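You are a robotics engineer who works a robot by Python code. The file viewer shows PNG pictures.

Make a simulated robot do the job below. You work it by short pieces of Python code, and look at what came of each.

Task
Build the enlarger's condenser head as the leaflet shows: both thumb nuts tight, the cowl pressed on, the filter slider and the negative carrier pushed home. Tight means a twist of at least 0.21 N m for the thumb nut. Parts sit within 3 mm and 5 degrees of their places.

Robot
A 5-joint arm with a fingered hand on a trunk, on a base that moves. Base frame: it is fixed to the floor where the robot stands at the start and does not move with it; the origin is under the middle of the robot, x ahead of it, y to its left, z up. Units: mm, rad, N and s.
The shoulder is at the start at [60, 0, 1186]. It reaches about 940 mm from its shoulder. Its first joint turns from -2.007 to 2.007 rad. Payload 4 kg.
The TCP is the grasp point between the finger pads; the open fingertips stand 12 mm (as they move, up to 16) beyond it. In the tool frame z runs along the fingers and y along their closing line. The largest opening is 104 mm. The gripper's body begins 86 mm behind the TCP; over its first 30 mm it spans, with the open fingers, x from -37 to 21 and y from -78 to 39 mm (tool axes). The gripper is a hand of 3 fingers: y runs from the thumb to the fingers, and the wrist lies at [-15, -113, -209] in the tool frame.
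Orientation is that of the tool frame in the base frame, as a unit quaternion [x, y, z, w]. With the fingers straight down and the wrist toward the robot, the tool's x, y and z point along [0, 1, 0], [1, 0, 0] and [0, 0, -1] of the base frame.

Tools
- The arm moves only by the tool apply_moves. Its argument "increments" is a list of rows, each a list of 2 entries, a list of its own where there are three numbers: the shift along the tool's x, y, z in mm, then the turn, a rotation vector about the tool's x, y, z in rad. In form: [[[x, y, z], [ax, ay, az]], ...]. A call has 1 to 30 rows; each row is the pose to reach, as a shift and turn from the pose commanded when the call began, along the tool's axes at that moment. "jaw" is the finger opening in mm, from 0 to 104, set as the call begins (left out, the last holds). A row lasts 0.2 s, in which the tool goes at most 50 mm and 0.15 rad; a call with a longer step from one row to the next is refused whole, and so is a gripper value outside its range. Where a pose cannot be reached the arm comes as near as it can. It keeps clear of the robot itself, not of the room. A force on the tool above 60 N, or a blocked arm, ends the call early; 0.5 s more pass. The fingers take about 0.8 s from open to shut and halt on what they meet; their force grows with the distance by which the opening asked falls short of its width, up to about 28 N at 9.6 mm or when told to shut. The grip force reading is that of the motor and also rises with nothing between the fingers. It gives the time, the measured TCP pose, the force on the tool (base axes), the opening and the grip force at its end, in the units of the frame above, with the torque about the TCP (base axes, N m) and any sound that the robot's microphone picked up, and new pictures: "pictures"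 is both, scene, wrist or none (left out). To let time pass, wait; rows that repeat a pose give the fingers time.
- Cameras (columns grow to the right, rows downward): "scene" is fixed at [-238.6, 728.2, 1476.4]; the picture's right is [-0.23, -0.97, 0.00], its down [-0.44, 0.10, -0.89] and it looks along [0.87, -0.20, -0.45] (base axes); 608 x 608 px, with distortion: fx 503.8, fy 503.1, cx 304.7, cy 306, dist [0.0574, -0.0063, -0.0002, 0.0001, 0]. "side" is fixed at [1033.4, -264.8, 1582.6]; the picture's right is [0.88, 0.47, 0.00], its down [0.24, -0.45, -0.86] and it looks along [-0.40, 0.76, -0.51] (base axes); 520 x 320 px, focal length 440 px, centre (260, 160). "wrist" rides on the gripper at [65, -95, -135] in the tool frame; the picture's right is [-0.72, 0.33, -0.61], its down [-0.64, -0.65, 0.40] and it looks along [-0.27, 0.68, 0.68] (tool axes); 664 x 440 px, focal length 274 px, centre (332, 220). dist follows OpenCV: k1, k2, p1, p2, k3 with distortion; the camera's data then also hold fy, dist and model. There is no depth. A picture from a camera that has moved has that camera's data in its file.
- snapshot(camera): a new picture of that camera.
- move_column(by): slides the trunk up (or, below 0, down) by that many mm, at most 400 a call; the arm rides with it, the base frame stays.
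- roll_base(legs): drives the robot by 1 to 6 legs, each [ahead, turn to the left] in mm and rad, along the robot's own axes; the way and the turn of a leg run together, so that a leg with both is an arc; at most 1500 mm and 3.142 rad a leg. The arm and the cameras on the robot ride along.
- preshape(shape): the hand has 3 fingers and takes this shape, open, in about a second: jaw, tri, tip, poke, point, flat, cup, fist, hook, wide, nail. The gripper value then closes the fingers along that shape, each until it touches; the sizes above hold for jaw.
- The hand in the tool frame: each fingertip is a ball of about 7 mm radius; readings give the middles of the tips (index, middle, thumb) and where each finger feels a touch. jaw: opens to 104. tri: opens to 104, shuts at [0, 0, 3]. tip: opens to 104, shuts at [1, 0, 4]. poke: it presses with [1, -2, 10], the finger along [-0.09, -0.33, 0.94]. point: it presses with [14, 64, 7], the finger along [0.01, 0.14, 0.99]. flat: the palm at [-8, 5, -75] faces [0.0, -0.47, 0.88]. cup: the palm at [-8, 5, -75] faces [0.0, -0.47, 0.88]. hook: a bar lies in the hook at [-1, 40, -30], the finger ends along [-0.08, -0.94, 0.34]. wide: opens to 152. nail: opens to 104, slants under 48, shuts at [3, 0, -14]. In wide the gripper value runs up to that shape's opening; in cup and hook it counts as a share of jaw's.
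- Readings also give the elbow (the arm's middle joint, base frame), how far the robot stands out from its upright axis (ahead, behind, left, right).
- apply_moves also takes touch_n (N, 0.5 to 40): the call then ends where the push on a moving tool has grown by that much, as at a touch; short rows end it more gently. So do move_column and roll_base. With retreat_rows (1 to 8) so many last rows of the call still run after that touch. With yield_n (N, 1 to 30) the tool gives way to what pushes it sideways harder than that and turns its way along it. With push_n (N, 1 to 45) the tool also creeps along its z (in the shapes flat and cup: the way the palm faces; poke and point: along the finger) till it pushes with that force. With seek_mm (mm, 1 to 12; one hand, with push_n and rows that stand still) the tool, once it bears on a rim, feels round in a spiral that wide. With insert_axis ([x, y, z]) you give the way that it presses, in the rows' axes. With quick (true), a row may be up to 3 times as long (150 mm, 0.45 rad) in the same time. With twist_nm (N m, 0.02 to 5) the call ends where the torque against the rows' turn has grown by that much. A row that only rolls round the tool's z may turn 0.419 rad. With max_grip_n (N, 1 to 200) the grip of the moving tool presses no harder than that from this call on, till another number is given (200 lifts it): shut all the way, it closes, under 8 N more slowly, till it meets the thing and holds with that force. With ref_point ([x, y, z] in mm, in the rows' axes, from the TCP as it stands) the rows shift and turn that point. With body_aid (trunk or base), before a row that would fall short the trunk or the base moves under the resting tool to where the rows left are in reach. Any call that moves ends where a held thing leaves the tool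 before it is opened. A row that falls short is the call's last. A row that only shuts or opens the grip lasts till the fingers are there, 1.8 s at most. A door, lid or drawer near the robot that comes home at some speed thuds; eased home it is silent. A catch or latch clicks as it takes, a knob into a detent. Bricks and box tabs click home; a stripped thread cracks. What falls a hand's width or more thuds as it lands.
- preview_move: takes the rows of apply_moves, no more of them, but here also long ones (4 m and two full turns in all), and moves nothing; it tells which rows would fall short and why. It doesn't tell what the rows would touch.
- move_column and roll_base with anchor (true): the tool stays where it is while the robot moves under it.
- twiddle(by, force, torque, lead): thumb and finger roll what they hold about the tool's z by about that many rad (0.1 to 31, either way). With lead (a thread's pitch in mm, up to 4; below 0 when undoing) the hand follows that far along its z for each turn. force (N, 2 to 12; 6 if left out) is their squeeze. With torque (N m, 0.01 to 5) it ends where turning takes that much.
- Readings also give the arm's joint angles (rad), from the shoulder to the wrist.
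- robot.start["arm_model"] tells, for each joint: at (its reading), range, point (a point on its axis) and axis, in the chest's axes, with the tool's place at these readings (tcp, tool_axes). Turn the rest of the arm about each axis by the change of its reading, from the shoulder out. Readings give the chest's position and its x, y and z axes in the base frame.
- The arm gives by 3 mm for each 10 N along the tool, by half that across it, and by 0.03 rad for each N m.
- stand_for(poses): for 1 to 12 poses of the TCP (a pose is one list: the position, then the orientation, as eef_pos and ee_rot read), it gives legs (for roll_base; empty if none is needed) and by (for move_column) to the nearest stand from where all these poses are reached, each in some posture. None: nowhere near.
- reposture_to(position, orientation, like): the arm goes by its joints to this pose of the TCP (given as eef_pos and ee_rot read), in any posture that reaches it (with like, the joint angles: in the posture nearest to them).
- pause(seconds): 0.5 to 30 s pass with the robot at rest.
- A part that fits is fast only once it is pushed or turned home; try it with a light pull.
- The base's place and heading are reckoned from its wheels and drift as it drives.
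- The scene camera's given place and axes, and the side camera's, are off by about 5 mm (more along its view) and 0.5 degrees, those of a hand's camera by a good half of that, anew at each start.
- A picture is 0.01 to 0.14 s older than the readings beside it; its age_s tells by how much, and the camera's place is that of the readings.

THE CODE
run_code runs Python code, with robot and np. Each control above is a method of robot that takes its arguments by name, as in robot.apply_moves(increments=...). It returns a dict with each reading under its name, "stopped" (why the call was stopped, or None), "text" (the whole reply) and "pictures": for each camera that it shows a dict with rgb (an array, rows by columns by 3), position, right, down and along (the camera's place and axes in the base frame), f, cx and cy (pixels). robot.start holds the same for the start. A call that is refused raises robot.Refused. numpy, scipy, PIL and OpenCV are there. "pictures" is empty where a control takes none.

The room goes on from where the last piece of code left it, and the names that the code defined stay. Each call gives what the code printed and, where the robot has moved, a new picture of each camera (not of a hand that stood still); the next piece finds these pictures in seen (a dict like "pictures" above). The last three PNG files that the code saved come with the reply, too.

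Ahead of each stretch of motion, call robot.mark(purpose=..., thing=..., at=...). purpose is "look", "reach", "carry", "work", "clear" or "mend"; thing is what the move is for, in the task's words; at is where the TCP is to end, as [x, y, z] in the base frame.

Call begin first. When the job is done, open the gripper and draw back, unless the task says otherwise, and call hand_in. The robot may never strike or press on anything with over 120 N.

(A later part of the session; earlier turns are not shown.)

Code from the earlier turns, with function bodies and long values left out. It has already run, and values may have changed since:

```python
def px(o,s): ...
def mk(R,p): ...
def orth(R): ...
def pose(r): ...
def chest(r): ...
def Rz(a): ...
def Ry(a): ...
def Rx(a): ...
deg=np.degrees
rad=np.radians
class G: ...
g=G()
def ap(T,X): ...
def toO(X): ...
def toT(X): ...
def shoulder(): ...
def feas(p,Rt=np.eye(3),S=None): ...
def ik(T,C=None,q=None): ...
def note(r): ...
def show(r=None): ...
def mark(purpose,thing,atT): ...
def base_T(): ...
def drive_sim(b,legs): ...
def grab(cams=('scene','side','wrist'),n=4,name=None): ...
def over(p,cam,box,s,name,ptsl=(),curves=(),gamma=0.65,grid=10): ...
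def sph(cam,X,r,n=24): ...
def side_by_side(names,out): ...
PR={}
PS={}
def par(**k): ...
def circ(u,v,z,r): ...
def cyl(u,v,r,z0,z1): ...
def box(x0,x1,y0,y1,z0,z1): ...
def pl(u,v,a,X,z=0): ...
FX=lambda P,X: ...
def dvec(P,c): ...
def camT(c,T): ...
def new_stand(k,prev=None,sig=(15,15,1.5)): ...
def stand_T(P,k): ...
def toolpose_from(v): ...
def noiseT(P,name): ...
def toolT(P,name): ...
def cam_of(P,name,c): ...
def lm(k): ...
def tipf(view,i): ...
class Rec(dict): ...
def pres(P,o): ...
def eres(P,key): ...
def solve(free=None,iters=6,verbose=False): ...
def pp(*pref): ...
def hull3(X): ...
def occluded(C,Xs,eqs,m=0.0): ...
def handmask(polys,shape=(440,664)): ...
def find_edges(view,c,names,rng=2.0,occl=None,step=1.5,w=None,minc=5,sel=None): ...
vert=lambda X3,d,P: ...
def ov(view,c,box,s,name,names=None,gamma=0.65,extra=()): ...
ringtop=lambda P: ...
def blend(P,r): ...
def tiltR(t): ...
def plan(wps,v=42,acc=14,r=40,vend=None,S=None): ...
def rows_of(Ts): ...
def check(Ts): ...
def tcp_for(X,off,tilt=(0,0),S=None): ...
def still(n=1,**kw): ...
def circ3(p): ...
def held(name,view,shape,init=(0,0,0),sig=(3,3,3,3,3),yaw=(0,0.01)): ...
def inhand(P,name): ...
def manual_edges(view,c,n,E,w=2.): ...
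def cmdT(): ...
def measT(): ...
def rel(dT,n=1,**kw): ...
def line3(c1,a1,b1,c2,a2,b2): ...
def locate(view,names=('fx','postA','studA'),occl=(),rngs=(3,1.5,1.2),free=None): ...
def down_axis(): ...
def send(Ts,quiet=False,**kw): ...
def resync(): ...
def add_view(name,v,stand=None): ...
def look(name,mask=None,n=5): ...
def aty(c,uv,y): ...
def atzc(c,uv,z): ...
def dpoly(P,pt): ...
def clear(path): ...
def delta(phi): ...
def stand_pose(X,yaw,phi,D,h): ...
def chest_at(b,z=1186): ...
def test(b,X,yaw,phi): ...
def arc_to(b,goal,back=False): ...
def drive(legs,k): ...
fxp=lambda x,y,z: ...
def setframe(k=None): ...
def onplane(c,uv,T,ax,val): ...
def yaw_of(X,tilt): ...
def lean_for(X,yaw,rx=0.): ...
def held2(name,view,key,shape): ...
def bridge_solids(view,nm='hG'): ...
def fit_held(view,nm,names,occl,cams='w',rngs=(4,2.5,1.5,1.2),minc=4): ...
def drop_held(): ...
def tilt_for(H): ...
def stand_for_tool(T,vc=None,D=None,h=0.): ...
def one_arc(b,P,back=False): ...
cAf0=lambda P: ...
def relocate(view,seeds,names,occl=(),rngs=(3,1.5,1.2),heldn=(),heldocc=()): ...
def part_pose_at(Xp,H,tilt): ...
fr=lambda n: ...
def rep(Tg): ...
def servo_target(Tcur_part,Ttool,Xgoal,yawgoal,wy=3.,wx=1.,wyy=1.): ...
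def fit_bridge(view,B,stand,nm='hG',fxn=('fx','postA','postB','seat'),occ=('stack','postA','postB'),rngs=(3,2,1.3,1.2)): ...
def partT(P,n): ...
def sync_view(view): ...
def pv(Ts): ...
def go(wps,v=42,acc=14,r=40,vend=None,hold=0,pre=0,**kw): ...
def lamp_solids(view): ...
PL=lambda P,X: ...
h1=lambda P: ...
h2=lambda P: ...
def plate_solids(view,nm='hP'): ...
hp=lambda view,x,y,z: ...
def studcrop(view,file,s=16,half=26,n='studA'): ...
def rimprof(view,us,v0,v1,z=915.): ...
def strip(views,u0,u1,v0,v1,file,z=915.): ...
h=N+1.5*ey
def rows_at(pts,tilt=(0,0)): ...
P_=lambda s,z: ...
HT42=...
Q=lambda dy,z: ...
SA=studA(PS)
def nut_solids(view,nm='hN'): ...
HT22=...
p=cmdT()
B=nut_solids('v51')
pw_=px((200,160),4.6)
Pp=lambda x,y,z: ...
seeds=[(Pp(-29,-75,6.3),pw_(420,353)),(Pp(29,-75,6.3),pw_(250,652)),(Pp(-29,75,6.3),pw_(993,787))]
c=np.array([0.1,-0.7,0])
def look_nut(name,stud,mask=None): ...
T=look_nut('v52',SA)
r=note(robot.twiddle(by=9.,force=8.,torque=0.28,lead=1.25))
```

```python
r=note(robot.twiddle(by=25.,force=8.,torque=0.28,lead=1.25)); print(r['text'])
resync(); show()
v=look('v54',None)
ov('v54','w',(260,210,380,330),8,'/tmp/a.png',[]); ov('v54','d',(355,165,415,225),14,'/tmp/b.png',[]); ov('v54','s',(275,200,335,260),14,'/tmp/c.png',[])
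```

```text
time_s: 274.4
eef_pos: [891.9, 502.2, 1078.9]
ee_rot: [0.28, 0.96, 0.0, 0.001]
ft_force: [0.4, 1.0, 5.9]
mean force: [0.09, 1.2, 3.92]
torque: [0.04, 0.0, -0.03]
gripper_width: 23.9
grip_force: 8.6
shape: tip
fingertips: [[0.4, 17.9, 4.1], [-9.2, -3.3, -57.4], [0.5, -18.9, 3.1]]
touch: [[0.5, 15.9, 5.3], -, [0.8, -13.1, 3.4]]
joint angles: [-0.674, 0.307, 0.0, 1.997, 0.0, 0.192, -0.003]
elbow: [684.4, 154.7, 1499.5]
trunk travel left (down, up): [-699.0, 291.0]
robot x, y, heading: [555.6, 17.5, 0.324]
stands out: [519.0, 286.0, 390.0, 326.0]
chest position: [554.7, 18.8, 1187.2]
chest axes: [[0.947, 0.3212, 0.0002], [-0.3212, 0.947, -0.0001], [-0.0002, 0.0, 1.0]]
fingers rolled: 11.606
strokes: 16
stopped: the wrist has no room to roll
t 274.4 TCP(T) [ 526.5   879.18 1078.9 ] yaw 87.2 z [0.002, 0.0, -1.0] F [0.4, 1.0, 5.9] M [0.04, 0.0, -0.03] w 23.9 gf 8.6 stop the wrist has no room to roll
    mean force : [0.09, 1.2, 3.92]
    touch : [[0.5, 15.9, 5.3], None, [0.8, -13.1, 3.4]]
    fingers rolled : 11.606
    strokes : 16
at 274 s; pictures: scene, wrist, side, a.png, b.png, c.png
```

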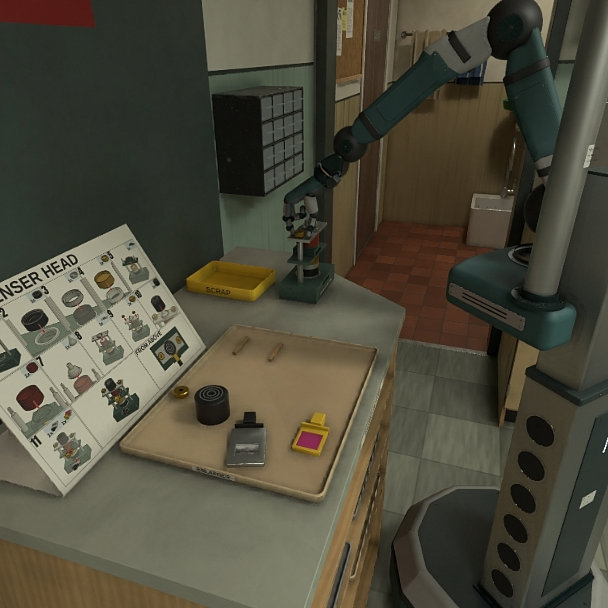

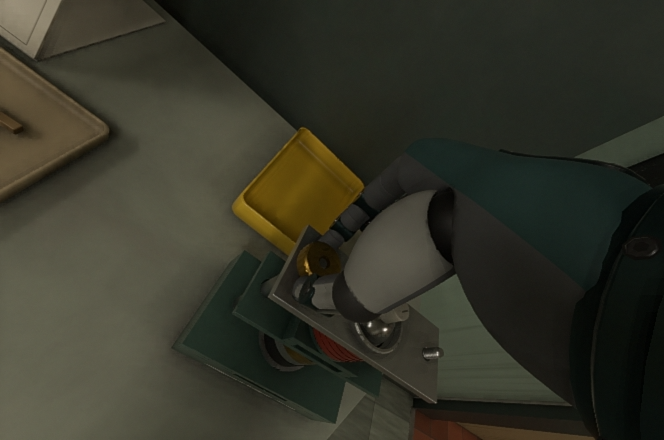

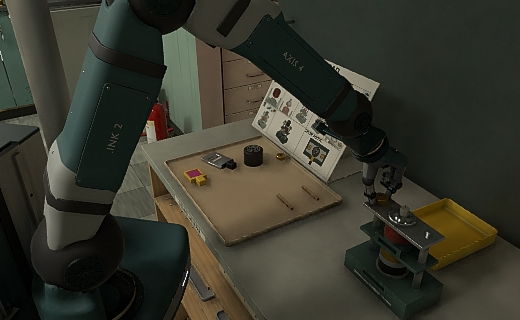

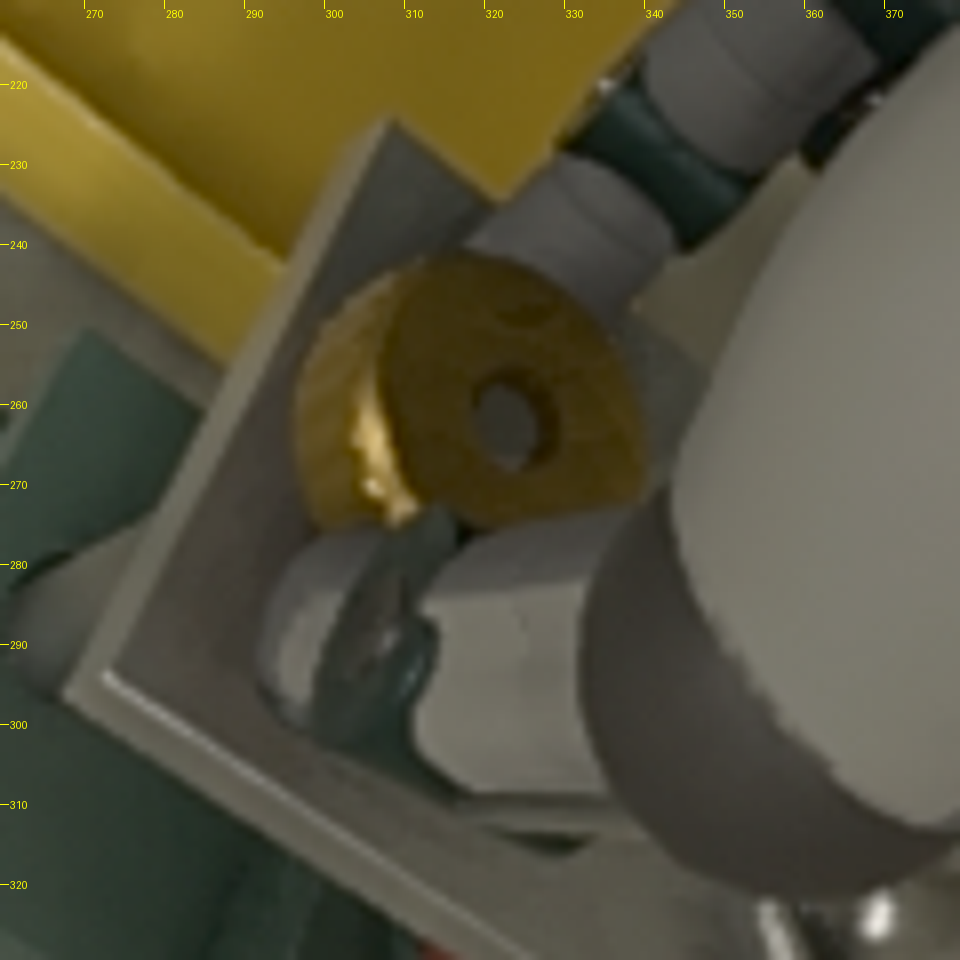

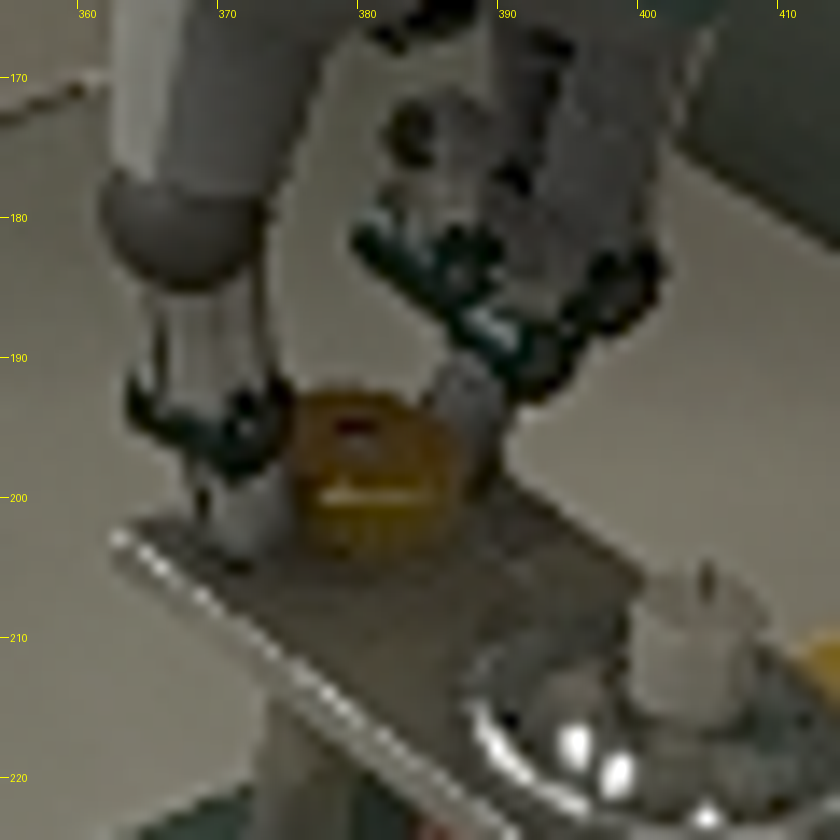

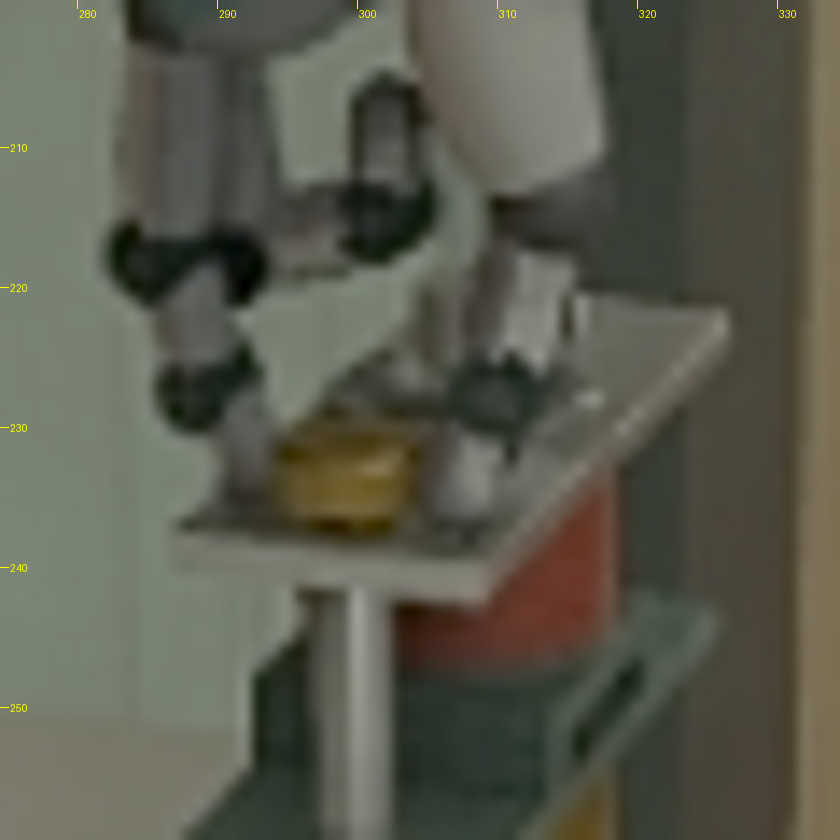

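```python
def twist_rows(phis,off=(0.6,1.4,4.3),dz=0.):
    off=np.array(off); T0=g.T_TO@g.cmd; X=ap(T0,off)+[0,0,dz]; F0=feas(g.cmd[:3,3],tiltR(g.tilt)); Ts=[]
    for ph in phis:
        tl=(g.tilt[0],rad(ph)); p=tcp_for(X,off,tl); F=feas(toO(p),tiltR(tl)); Ts.append(mk(F[:3,:3]@F0[:3,:3].T@g.cmd[:3,:3],F[:3,3]))
    return Ts
print(g.tilt); Ts=twist_rows(np.arange(1,9)*1.5,dz=0.8)
for T_ in Ts[::2]+[Ts[-1]]:
    TT=g.T_TO@T_; print(TT[:3,3],deg(np.arctan2(TT[1,1],TT[0,1])),np.round(TT[:3,2],3),np.round(TT[2,1],4))
print(robot.preview_move(increments=rows_of(Ts))['text'])
s=robot.snapshot(camera='side'); print(s.keys())
```

```text
[0. 0.]
[ 526.56  879.15 1079.68] 84.7455509859545 [-0.03  0.   -1.  ] -0.0
[ 526.67  879.08 1079.64] 80.4692520987107 [-0.08  0.01 -1.  ] -0.0001
[ 526.77  878.98 1079.58] 76.2851237799285 [-0.13  0.03 -0.99] -0.0002
[ 526.86  878.86 1079.52] 72.23979772114487 [-0.17  0.06 -0.98] -0.0003
[ 526.9   878.8  1079.48] 70.28158588639141 [-0.2   0.07 -0.98] -0.0003
every row is in reach
fingertips at the last pose, as now bent (base frame): [[905.0, 514.0, 1076.0], [903.0, 484.0, 1135.0], [876.0, 490.0, 1077.0]]
dict_keys(['stopped', 'text', 'taken', 'pictures'])
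at 274 s; pictures: scene, wrist, side
```

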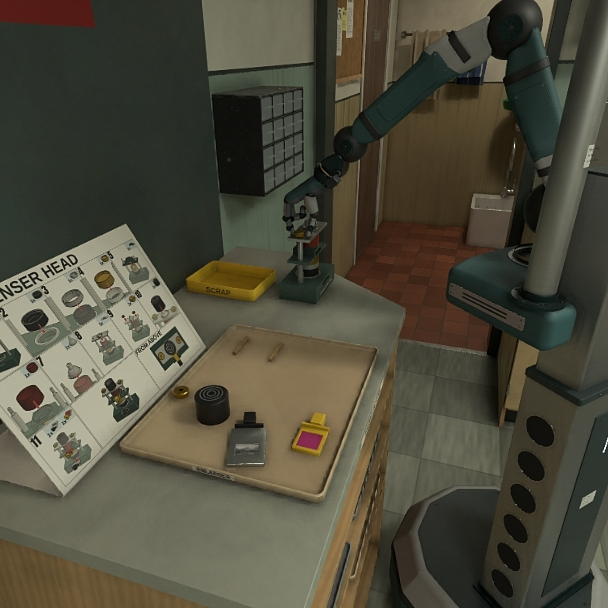

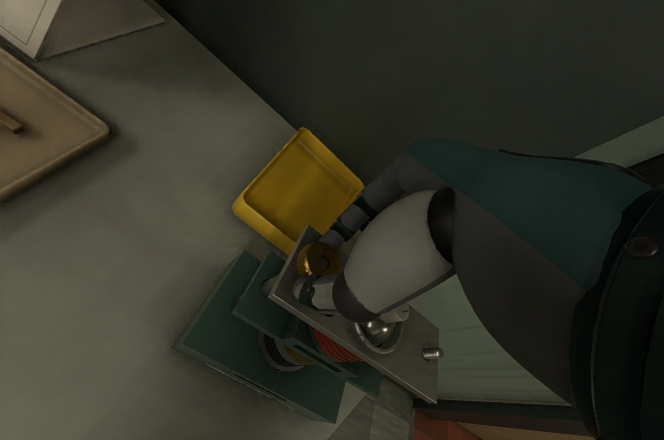

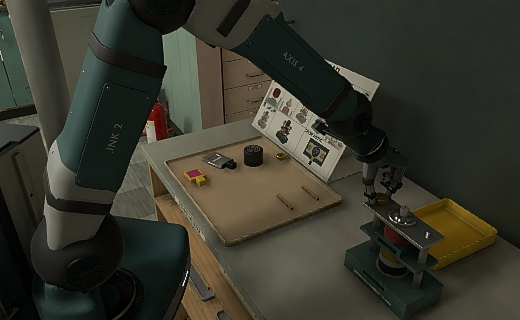

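```python
r=still(1,jaw=0,max_grip_n=200); print(g.r['fingertips'])
Ts=twist_rows(np.arange(1,9)*1.5,dz=0.8); phis=np.arange(1,9)*1.5
r=send(Ts,twist_nm=0.28); print(g.r['fingertips'])
def cur_lean():
    T=g.T_TO@g.cmd; return np.arcsin(T[2,0])
g.tilt=np.array([0,cur_lean()]); print('lean',deg(g.tilt))
v=look('v55',None)
ov('v55','w',(260,210,380,330),8,'/tmp/a.png',[]); ov('v55','d',(355,165,415,225),14,'/tmp/b.png',[])
```

```text
t 275.1 TCP(T) [ 526.74  878.97 1079.  ] yaw 87.2 z [0.002, 0.0, -1.0] F [0.7, -0.2, 0.5] M [0.07, -0.04, -0.08] w 21.9 gf 27.5 stop None
    mean force : [0.16, 0.5, 2.76]
    touch : [[1.2, 14.5, 3.7], None, [0.6, -13.6, 3.3]]
    joints allow a turn about the tool's z of : [0.0, 0.0]
    err [-0.25 -0.2  -0.1 ] [-0.0006, -0.0019, -0.005] rows 1
[[0.7, 17.9, 3.7], [-9.2, -3.3, -57.4], [1.3, -17.5, 2.5]]
t 277.0 TCP(T) [ 526.28  879.98 1080.  ] yaw 70.9 z [-0.192, 0.066, -0.979] F [-1.5, 1.0, 0.0] M [-0.02, -0.02, 0.18] w 21.0 gf 27.5 stop None
    touch : [[1.5, 13.8, 4.1], None, [-2.5, -12.1, 2.0]]
    joints allow a turn about the tool's z of : [0.0, 0.0]
    err [ 1.07  0.9  -0.3 ] [0.0022, -0.005, -0.0107] rows 8
[[0.8, 17.6, 4.0], [-8.8, -2.7, -59.2], [-3.3, -17.0, 1.9]]
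lean [ 0. 12.]
at 277 s; pictures: scene, wrist, side, a.png, b.png
```

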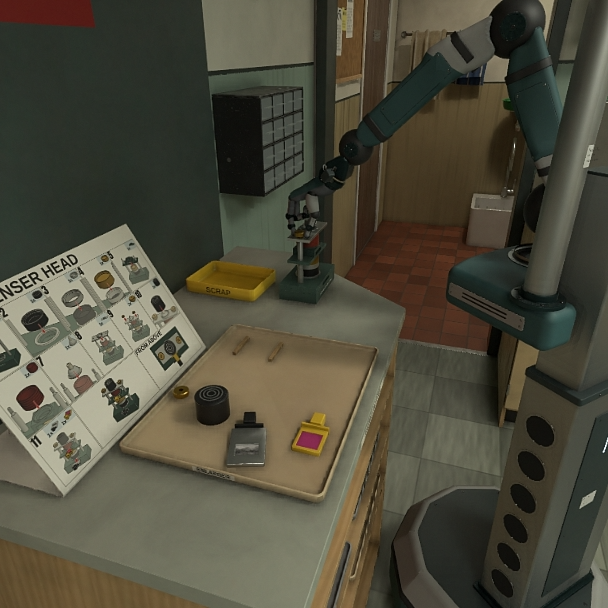

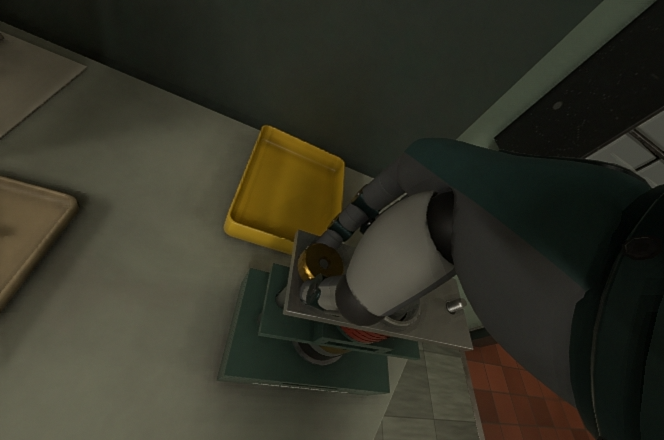

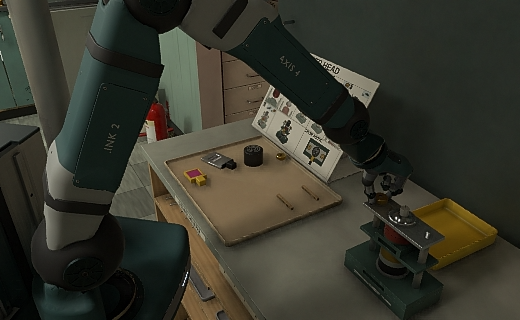

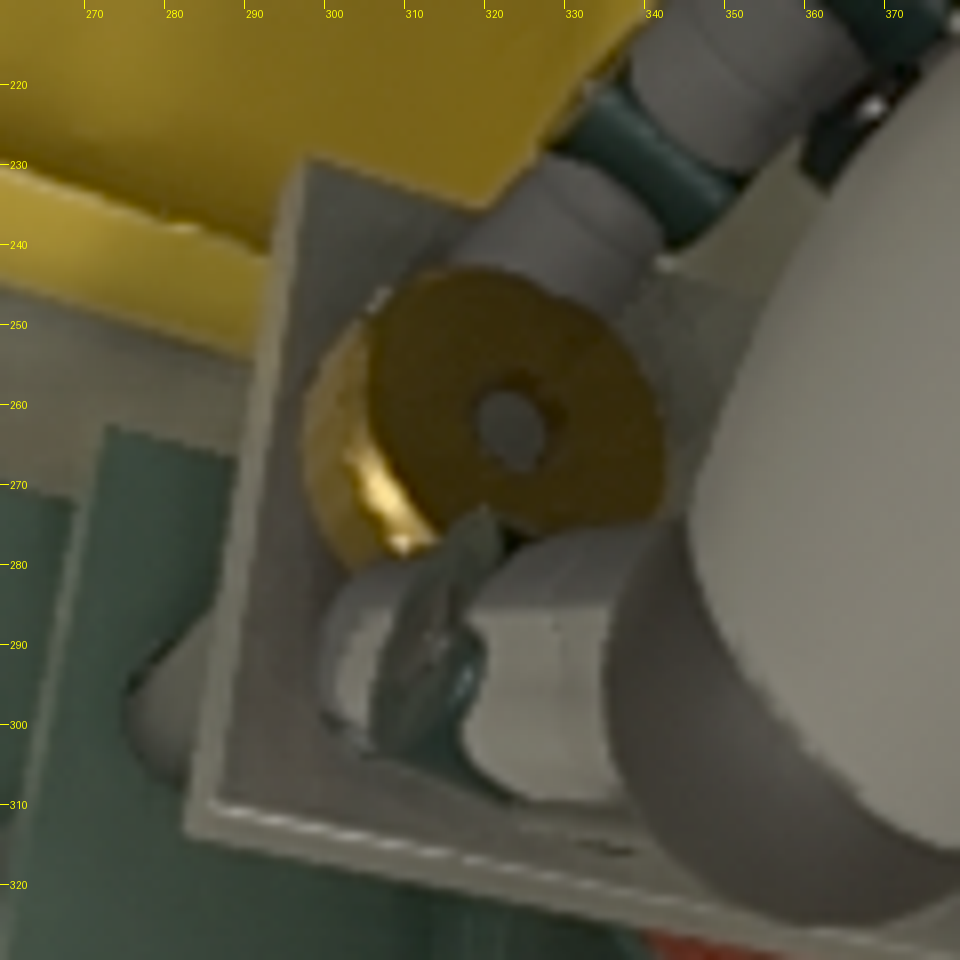

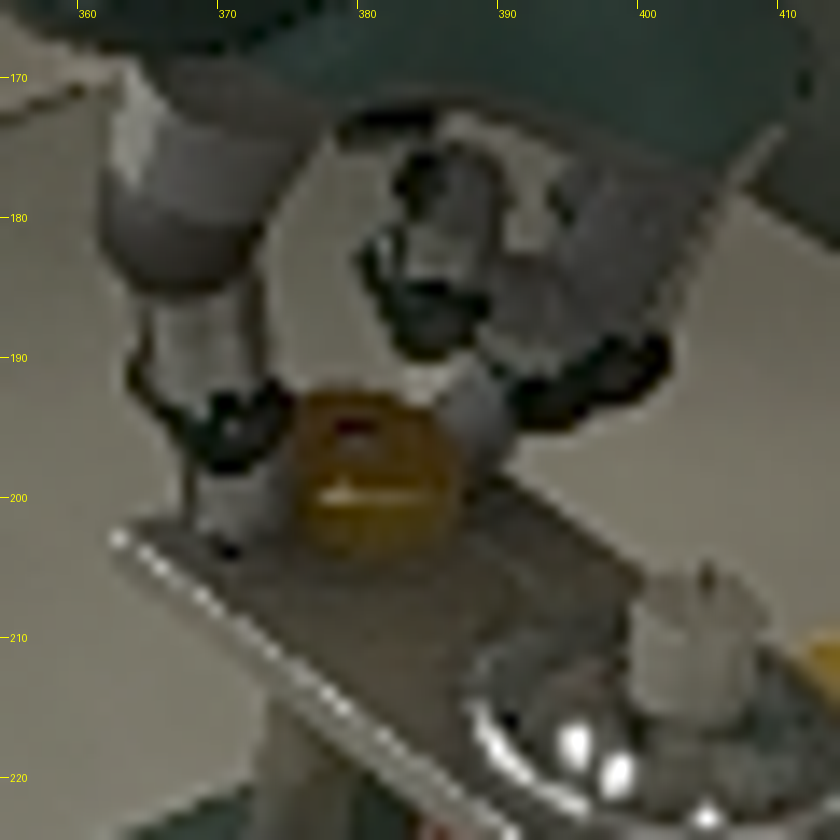

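```python
Ts=twist_rows(12+np.arange(1,7)*1.4)
r=send(Ts,twist_nm=0.13); print(g.r['fingertips']); g.tilt=np.array([0,cur_lean()]); print('lean',deg(g.tilt))
```

```text
t 278.7 TCP(T) [ 524.37  878.88 1079.8 ] yaw 64.0 z [-0.269, 0.132, -0.954] F [5.2, -2.9, -0.3] M [-0.03, -0.03, 0.31] w 20.0 gf 28.3 stop stopped in row 5: the torque grew by the amount asked; the commanded pose is now the measured one
    touch : [[-0.5, 15.3, 4.0], None, [-2.5, -12.8, 2.6]]
    joints allow a turn about the tool's z of : [0.0, 0.0]
    stopped in row 5 : the torque grew by the amount asked; the commanded pose is now the measured one
    err [ 2.64 -0.9   0.37] [0.0203, -0.0516, -0.0612] rows 6
[[0.7, 17.3, 4.4], [-8.8, -2.7, -59.2], [-2.9, -16.9, 1.0]]
lean [ 0.  17.6]
at 279 s; pictures: scene, wrist, side
```

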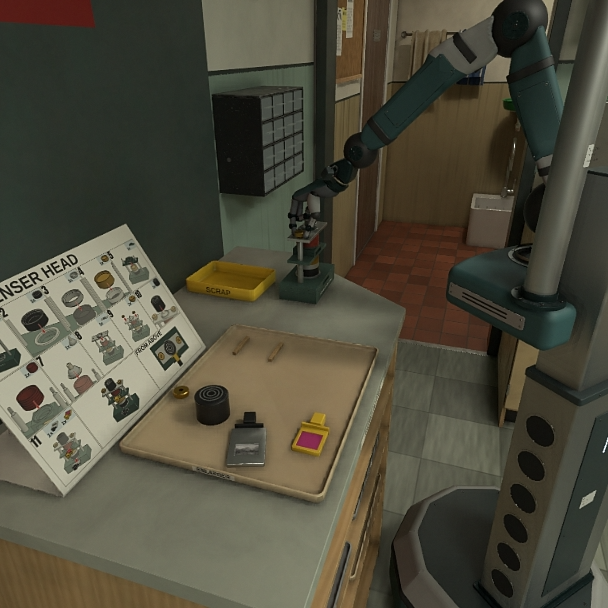

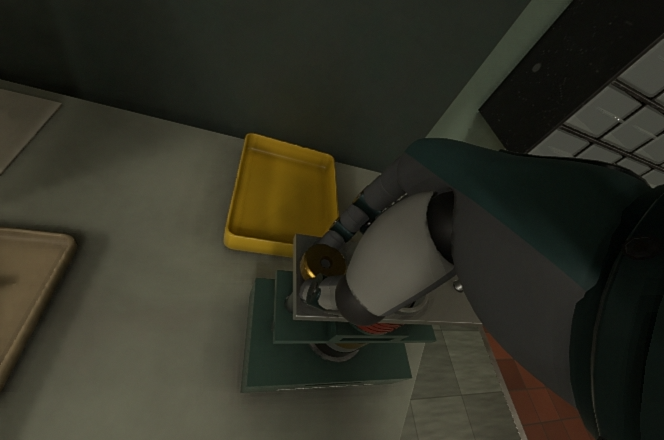

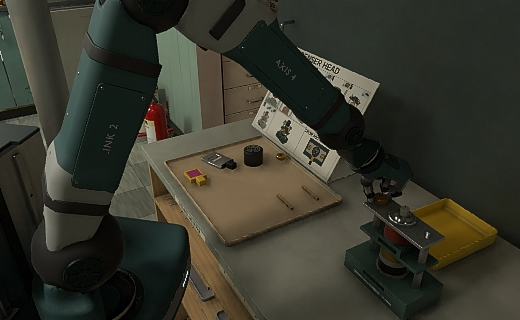

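```python
r=note(robot.pause(seconds=0.5)); print(r['torque'],r['ft_force'],r.get('mean force'))
N2=np.array([PS['nut2u'],PS['nut2v']]); yw=yaw_of([*N2,920],(0,0)); ey2=np.array([np.cos(rad(yw)),np.sin(rad(yw))]); print(yw)
assert r['torque'][2]>0.25
p=cmdT(); mark('clear','thumb nut',[p[0],p[1],1112])
h=N2-3.3*ey2
Ts,tl=plan([[p[0],p[1],1122,*g.tilt],[330,880,1085,0,0],[h[0],h[1],1000,0,0],[h[0],h[1],946,0,0]],r=30,vend=6); print(len(Ts),pv(Ts))
r=still(1,jaw=38); print(g.r['fingertips'])
mark('reach','thumb nut',[N2[0],N2[1],919])
go([[p[0],p[1],1122,*g.tilt],[330,880,1085,0,0],[h[0],h[1],1000,0,0],[h[0],h[1],946,0,0]],r=30,vend=6); print(g.r['fingertips'])
drop_held(); v=look('v56',HT42)
ov('v56','w',(0,0,664,440),2,'/tmp/a.png',['nut2','cowl','fiwin'])
ov('v56','d',(340,170,470,320),6,'/tmp/b.png',['Pwing','fx'])
```

```text
[0.02, -0.02, -0.03] [3.8, 4.5, -1.9] [4.2, 1.23, 0.09]
125.42197446881472
Traceback (most recent call last):
  File "code114", line 3, in <module>
    assert r['torque'][2]>0.25
           ^^^^^^^^^^^^^^^^^^^
AssertionError
at 279 s; pictures: scene, wrist, side
```

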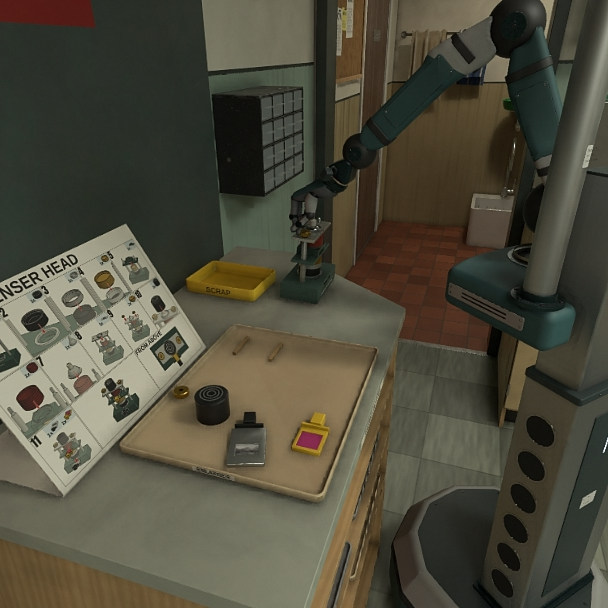

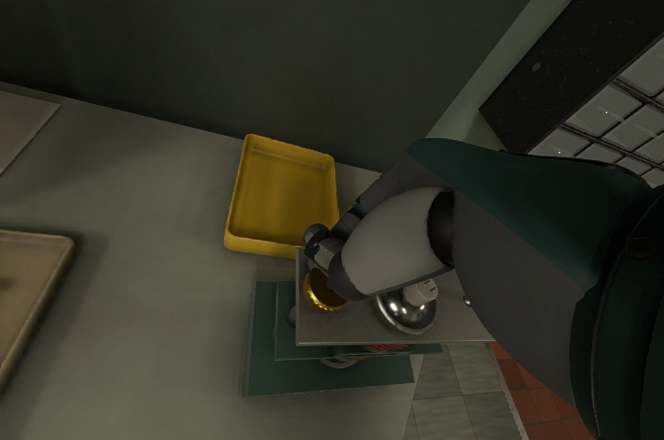

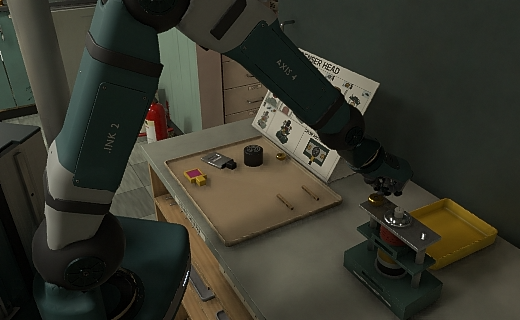

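```python
print(r['text'])
v=look('v56',None,n=3)
ov('v56','w',(200,180,520,420),3.6,'/tmp/a.png',['Pwing','fx'])
ov('v56','d',(335,160,475,320),6.5,'/tmp/b.png',['Pwing','fx'])
ov('v56','s',(265,190,350,310),8.5,'/tmp/c.png',['Pwing','fx'])
```

```text
time_s: 279.2
eef_pos: [889.0, 507.1, 1079.0]
ee_rot: [0.462, 0.874, 0.073, -0.135]
ft_force: [3.8, 4.5, -1.9]
mean force: [4.2, 1.23, 0.09]
torque: [0.02, -0.02, -0.03]
gripper_width: 16.6
grip_force: 27.5
shape: tip
fingertips: [[3.2, -0.2, -1.8], [-8.8, -2.7, -59.2], [14.5, 7.2, -6.5]]
joint angles: [-0.651, 0.284, 0.0, 2.082, 0.0, 0.066, 0.485]
elbow: [686.6, 150.2, 1501.3]
trunk travel left (down, up): [-699.0, 291.0]
robot x, y, heading: [555.6, 17.5, 0.326]
stands out: [526.0, 286.0, 377.0, 326.0]
chest position: [554.9, 21.0, 1186.1]
chest axes: [[0.9468, 0.3218, -0.0006], [-0.3218, 0.9468, -0.0017], [0.0, 0.0018, 1.0]]
at 281 s; pictures: a.png, b.png, c.png
```

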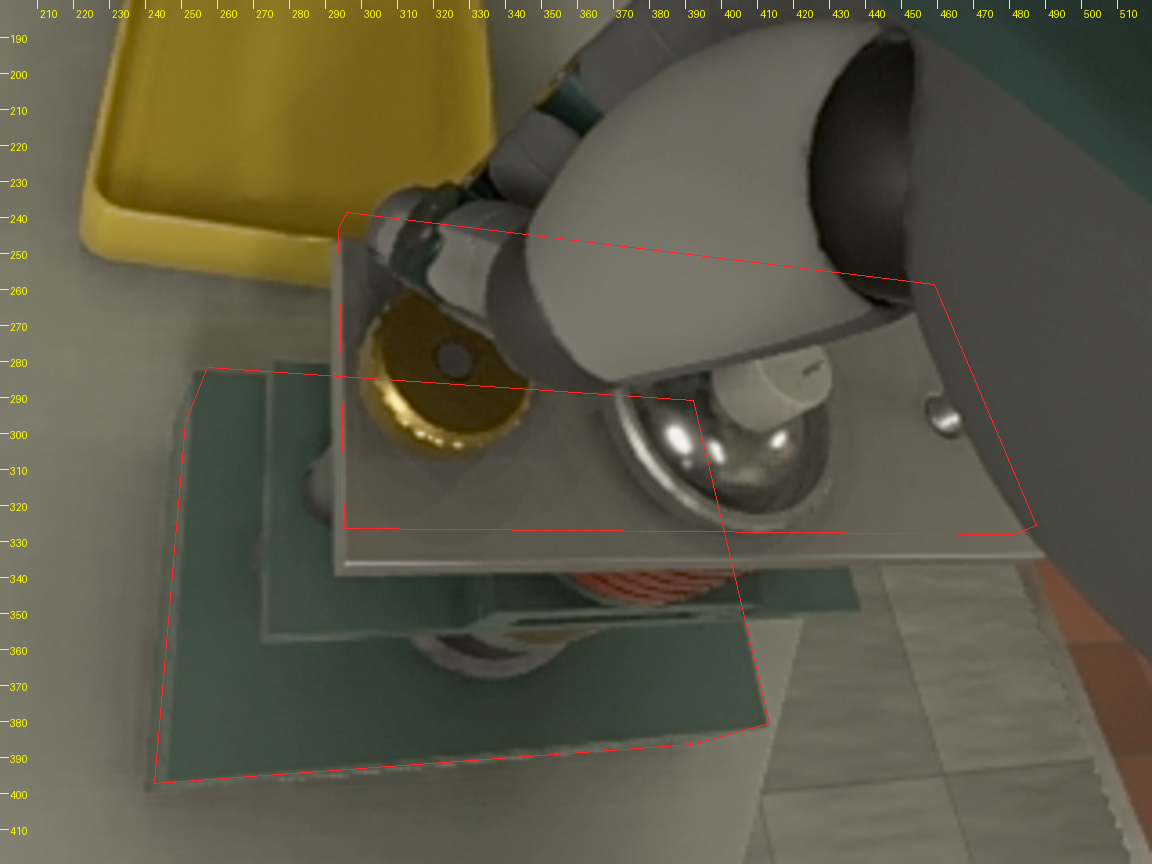

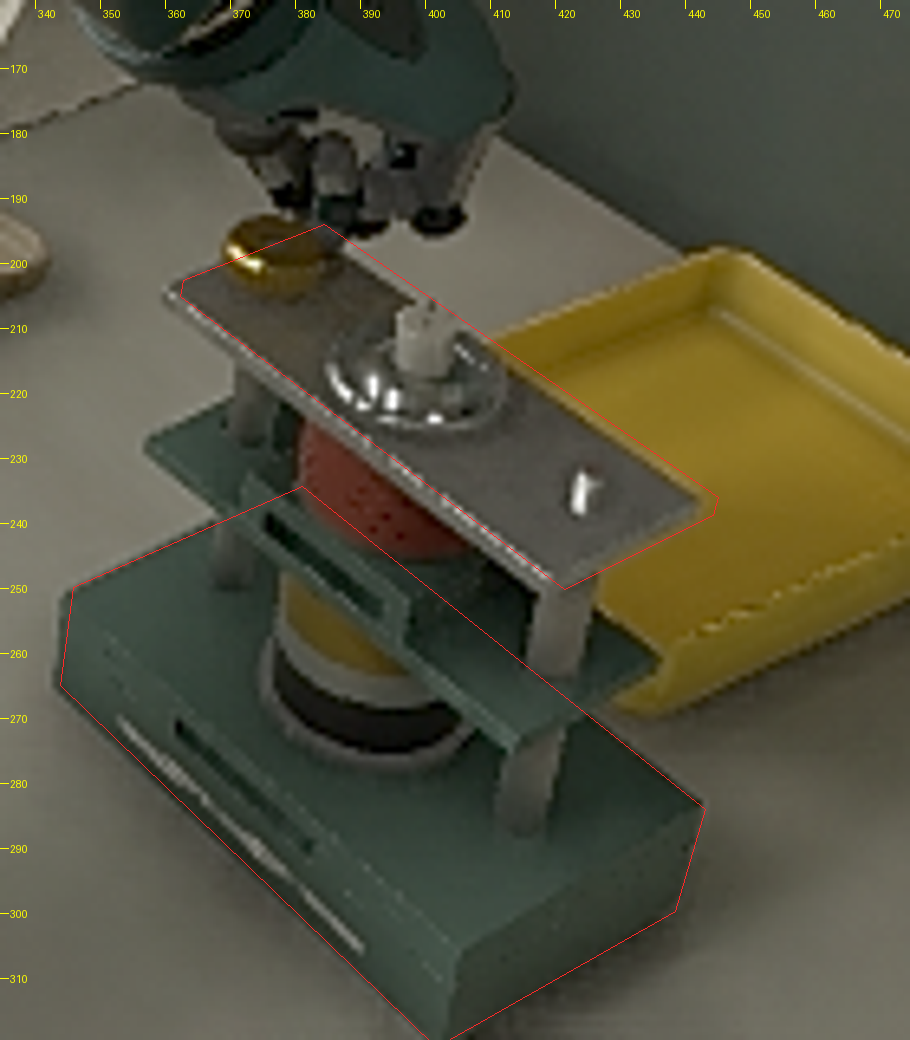

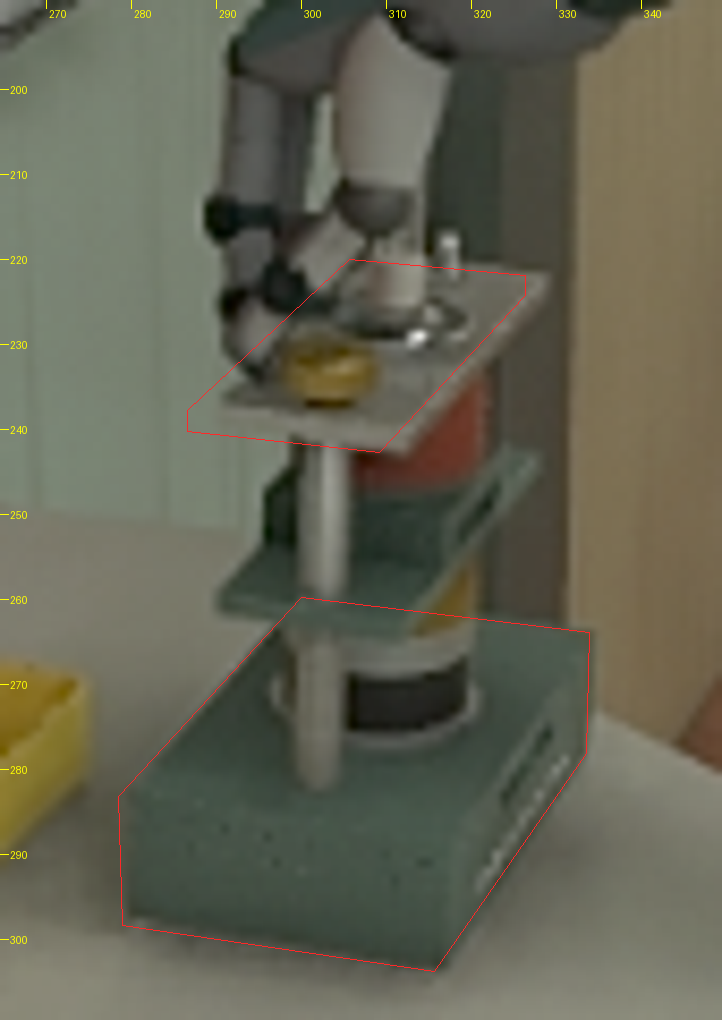

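```python
r=note(robot.pause(seconds=0.5)); print(r['text']); show()
v=look('v57',None,n=3)
Tt=toolT(PS,'v57'); print('tips T',ap(Tt,np.array(r['fingertips'])))
print('F in T',g.T_TO[:3,:3]@np.array(r['mean force']))
ov('v57','w',(260,200,400,330),8,'/tmp/a.png',['Pwing'],extra=[ap(Tt,np.array(r['fingertips']))])
ov('v57','d',(335,160,475,320),6.5,'/tmp/b.png',['Pwing','fx'])
ov('v57','s',(265,190,350,310),8.5,'/tmp/c.png',['Pwing','fx'])
```

```text
time_s: 281.1
eef_pos: [891.7, 504.5, 1080.0]
ee_rot: [0.464, 0.872, 0.074, -0.135]
ft_force: [3.8, 4.9, 0.3]
mean force: [2.77, 6.14, 1.66]
torque: [0.03, 0.0, 0.03]
gripper_width: 4.4
grip_force: 0.1
shape: tip
fingertips: [[1.3, 7.9, 2.7], [-8.4, -4.8, -52.1], [9.6, 8.0, -2.2]]
joint angles: [-0.649, 0.281, 0.0, 2.082, 0.0, 0.066, 0.487]
elbow: [684.9, 145.3, 1499.8]
trunk travel left (down, up): [-699.0, 291.0]
robot x, y, heading: [555.6, 17.5, 0.324]
stands out: [527.0, 286.0, 374.0, 326.0]
chest position: [555.6, 20.7, 1185.2]
chest axes: [[0.9471, 0.3209, -0.0008], [-0.3209, 0.9471, -0.0006], [0.0006, 0.0008, 1.0]]
t 281.1 TCP(T) [ 525.19  881.08 1080.  ] yaw 63.6 z [-0.271, 0.138, -0.953] F [3.8, 4.9, 0.3] M [0.03, 0.0, 0.03] w 4.4 gf 0.1 stop None
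    mean force : [2.77, 6.14, 1.66]
tips T [[ 525.98  889.18 1078.22]
 [ 543.52  866.02 1127.36]
 [ 520.28  892.08 1085.43]]
F in T [-0.64  6.71  1.66]
at 281 s; pictures: scene, wrist, side, a.png, b.png, c.png
```

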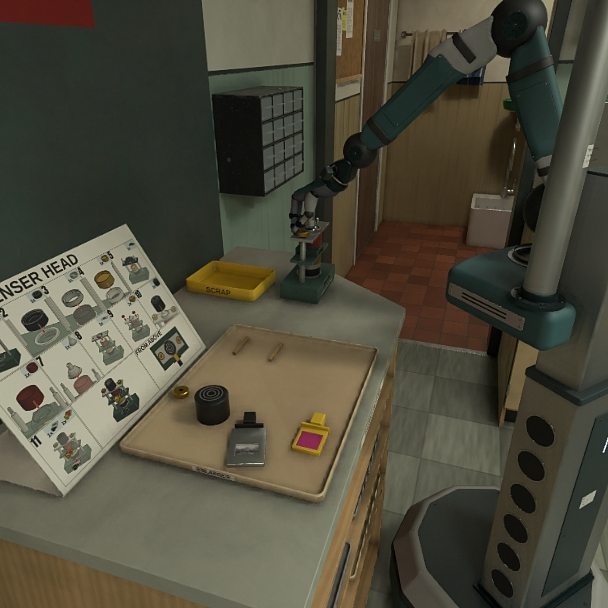

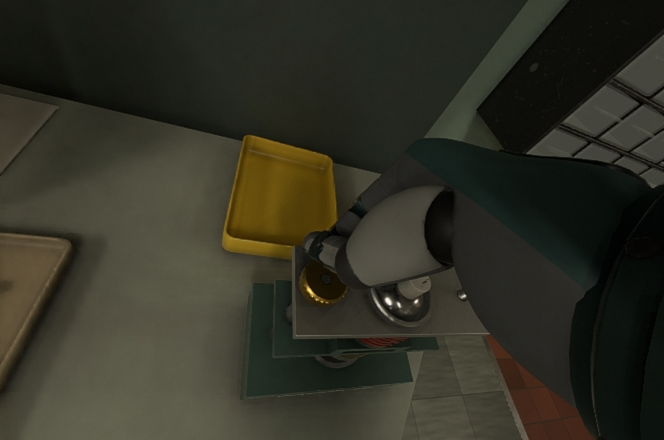

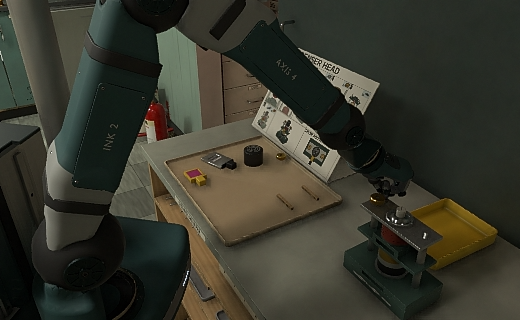

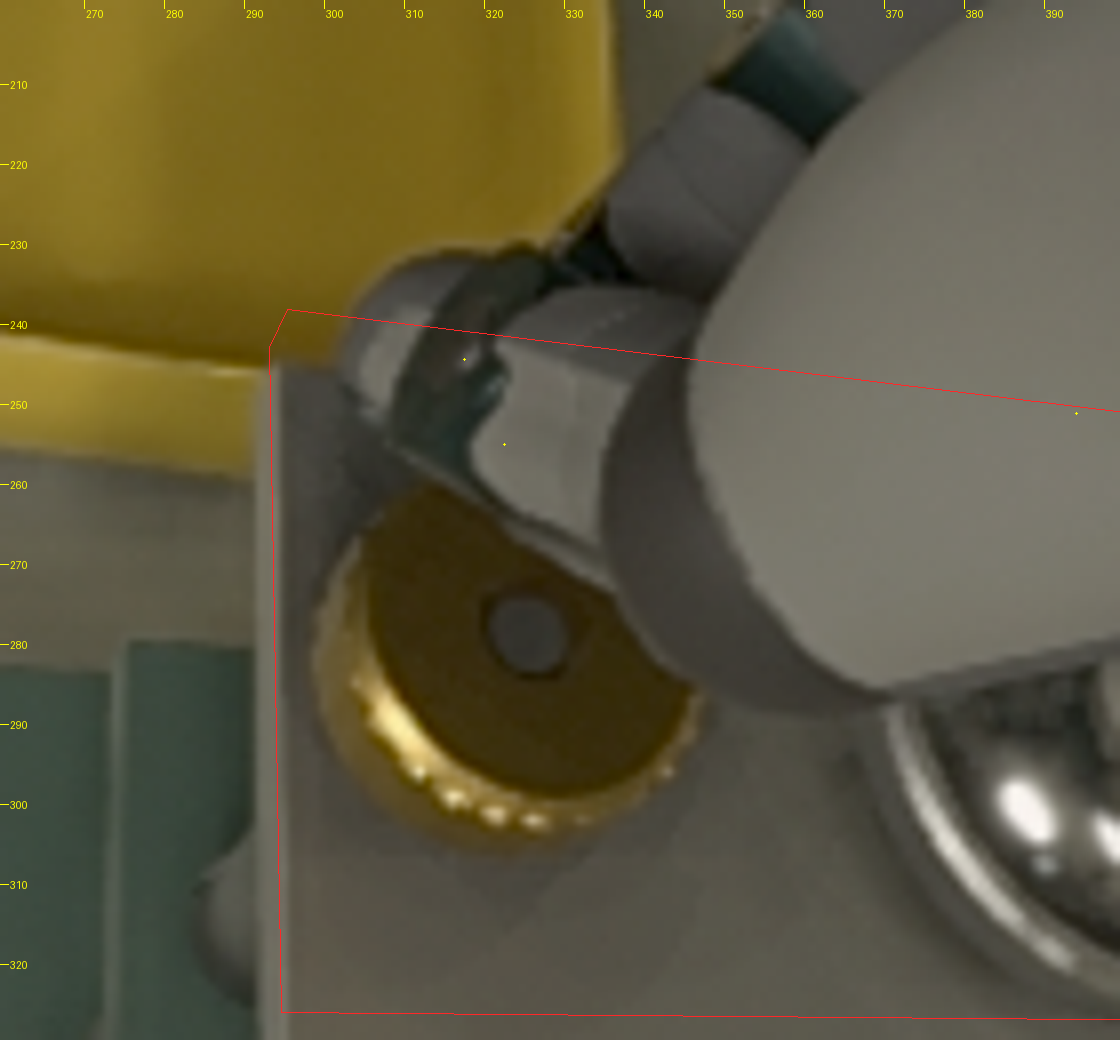

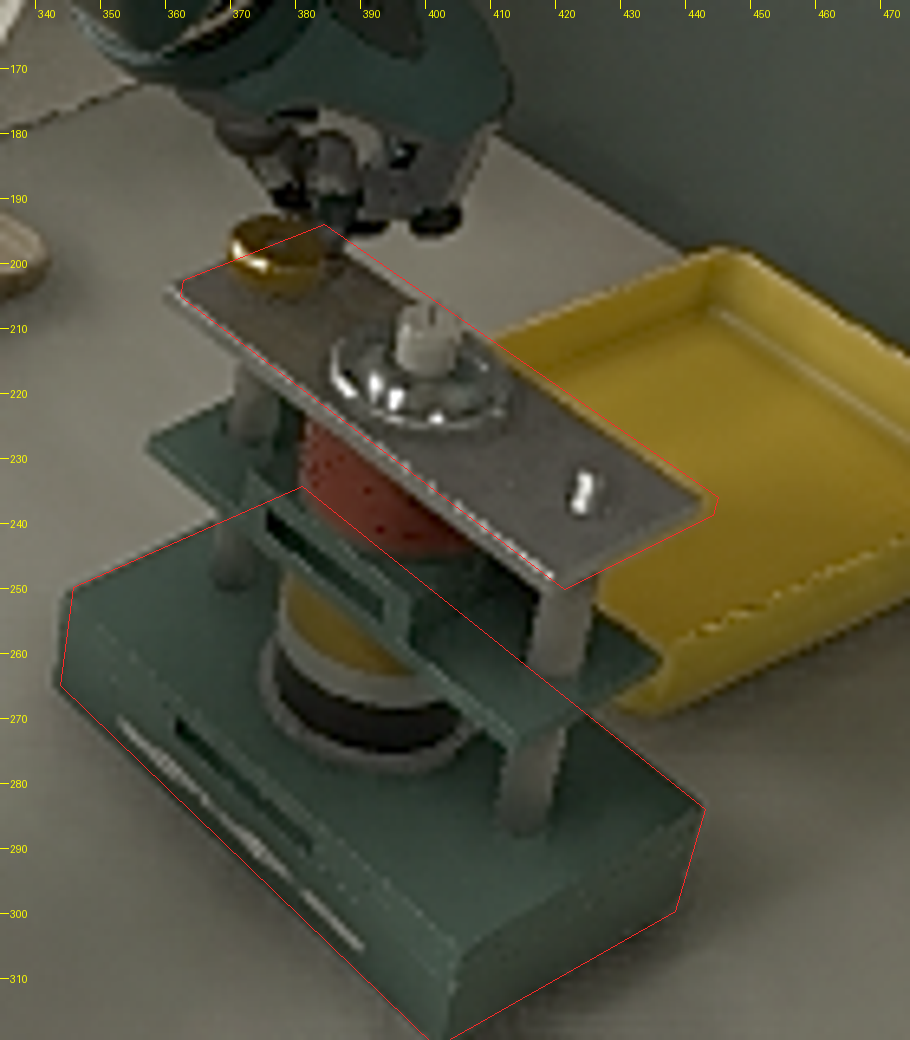

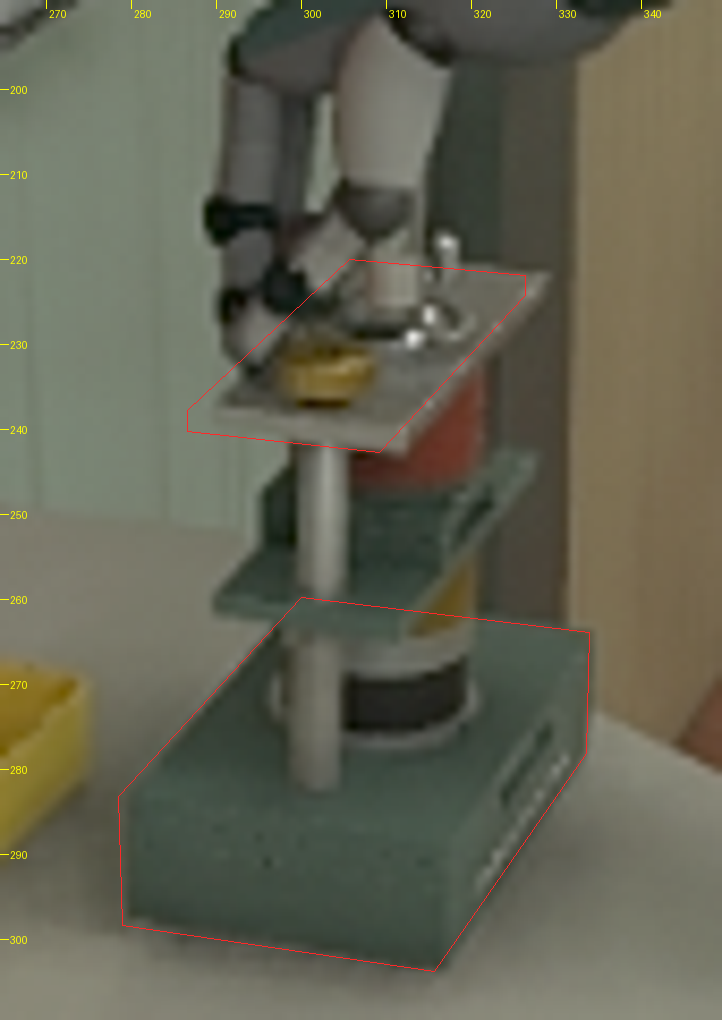

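```python
resync(); p=cmdT(); mark('mend','condenser head',p+[0,17,2])
r=rel([[0,d,0.1*d] for d in (1,2.5,4,5.5,7,8.5,10,11.5,13,15,17)])
print(g.r['fingertips'],g.T_TO[:3,:3]@np.array(r['ft_force']))
v=look('v58',None,n=3)
ov('v58','w',(200,200,520,440),3.6,'/tmp/a.png',['Pwing','fx'])
ov('v58','d',(335,160,475,320),6.5,'/tmp/b.png',['Pwing','fx','Gwing'])
ov('v58','s',(265,190,350,310),8.5,'/tmp/c.png',['Pwing','fx','Gwing'])
```

```text
t 283.8 TCP(T) [ 524.22  894.69 1082.  ] yaw 63.8 z [-0.273, 0.134, -0.953] F [0.4, -0.1, -0.1] M [-0.01, 0.0, 0.01] w 2.0 gf 27.6 stop None
    joints allow a turn about the tool's z of : [0.0, 0.0]
    err [-0.52 -3.47 -0.48] [0.0013, 0.0018, -0.0046] rows 11
[[2.8, 0.0, 0.5], [-9.4, -2.4, -59.6], [11.9, 10.3, -3.6]] [ 0.4   0.11 -0.1 ]
at 284 s; pictures: scene, wrist, side, a.png, b.png, c.png
```

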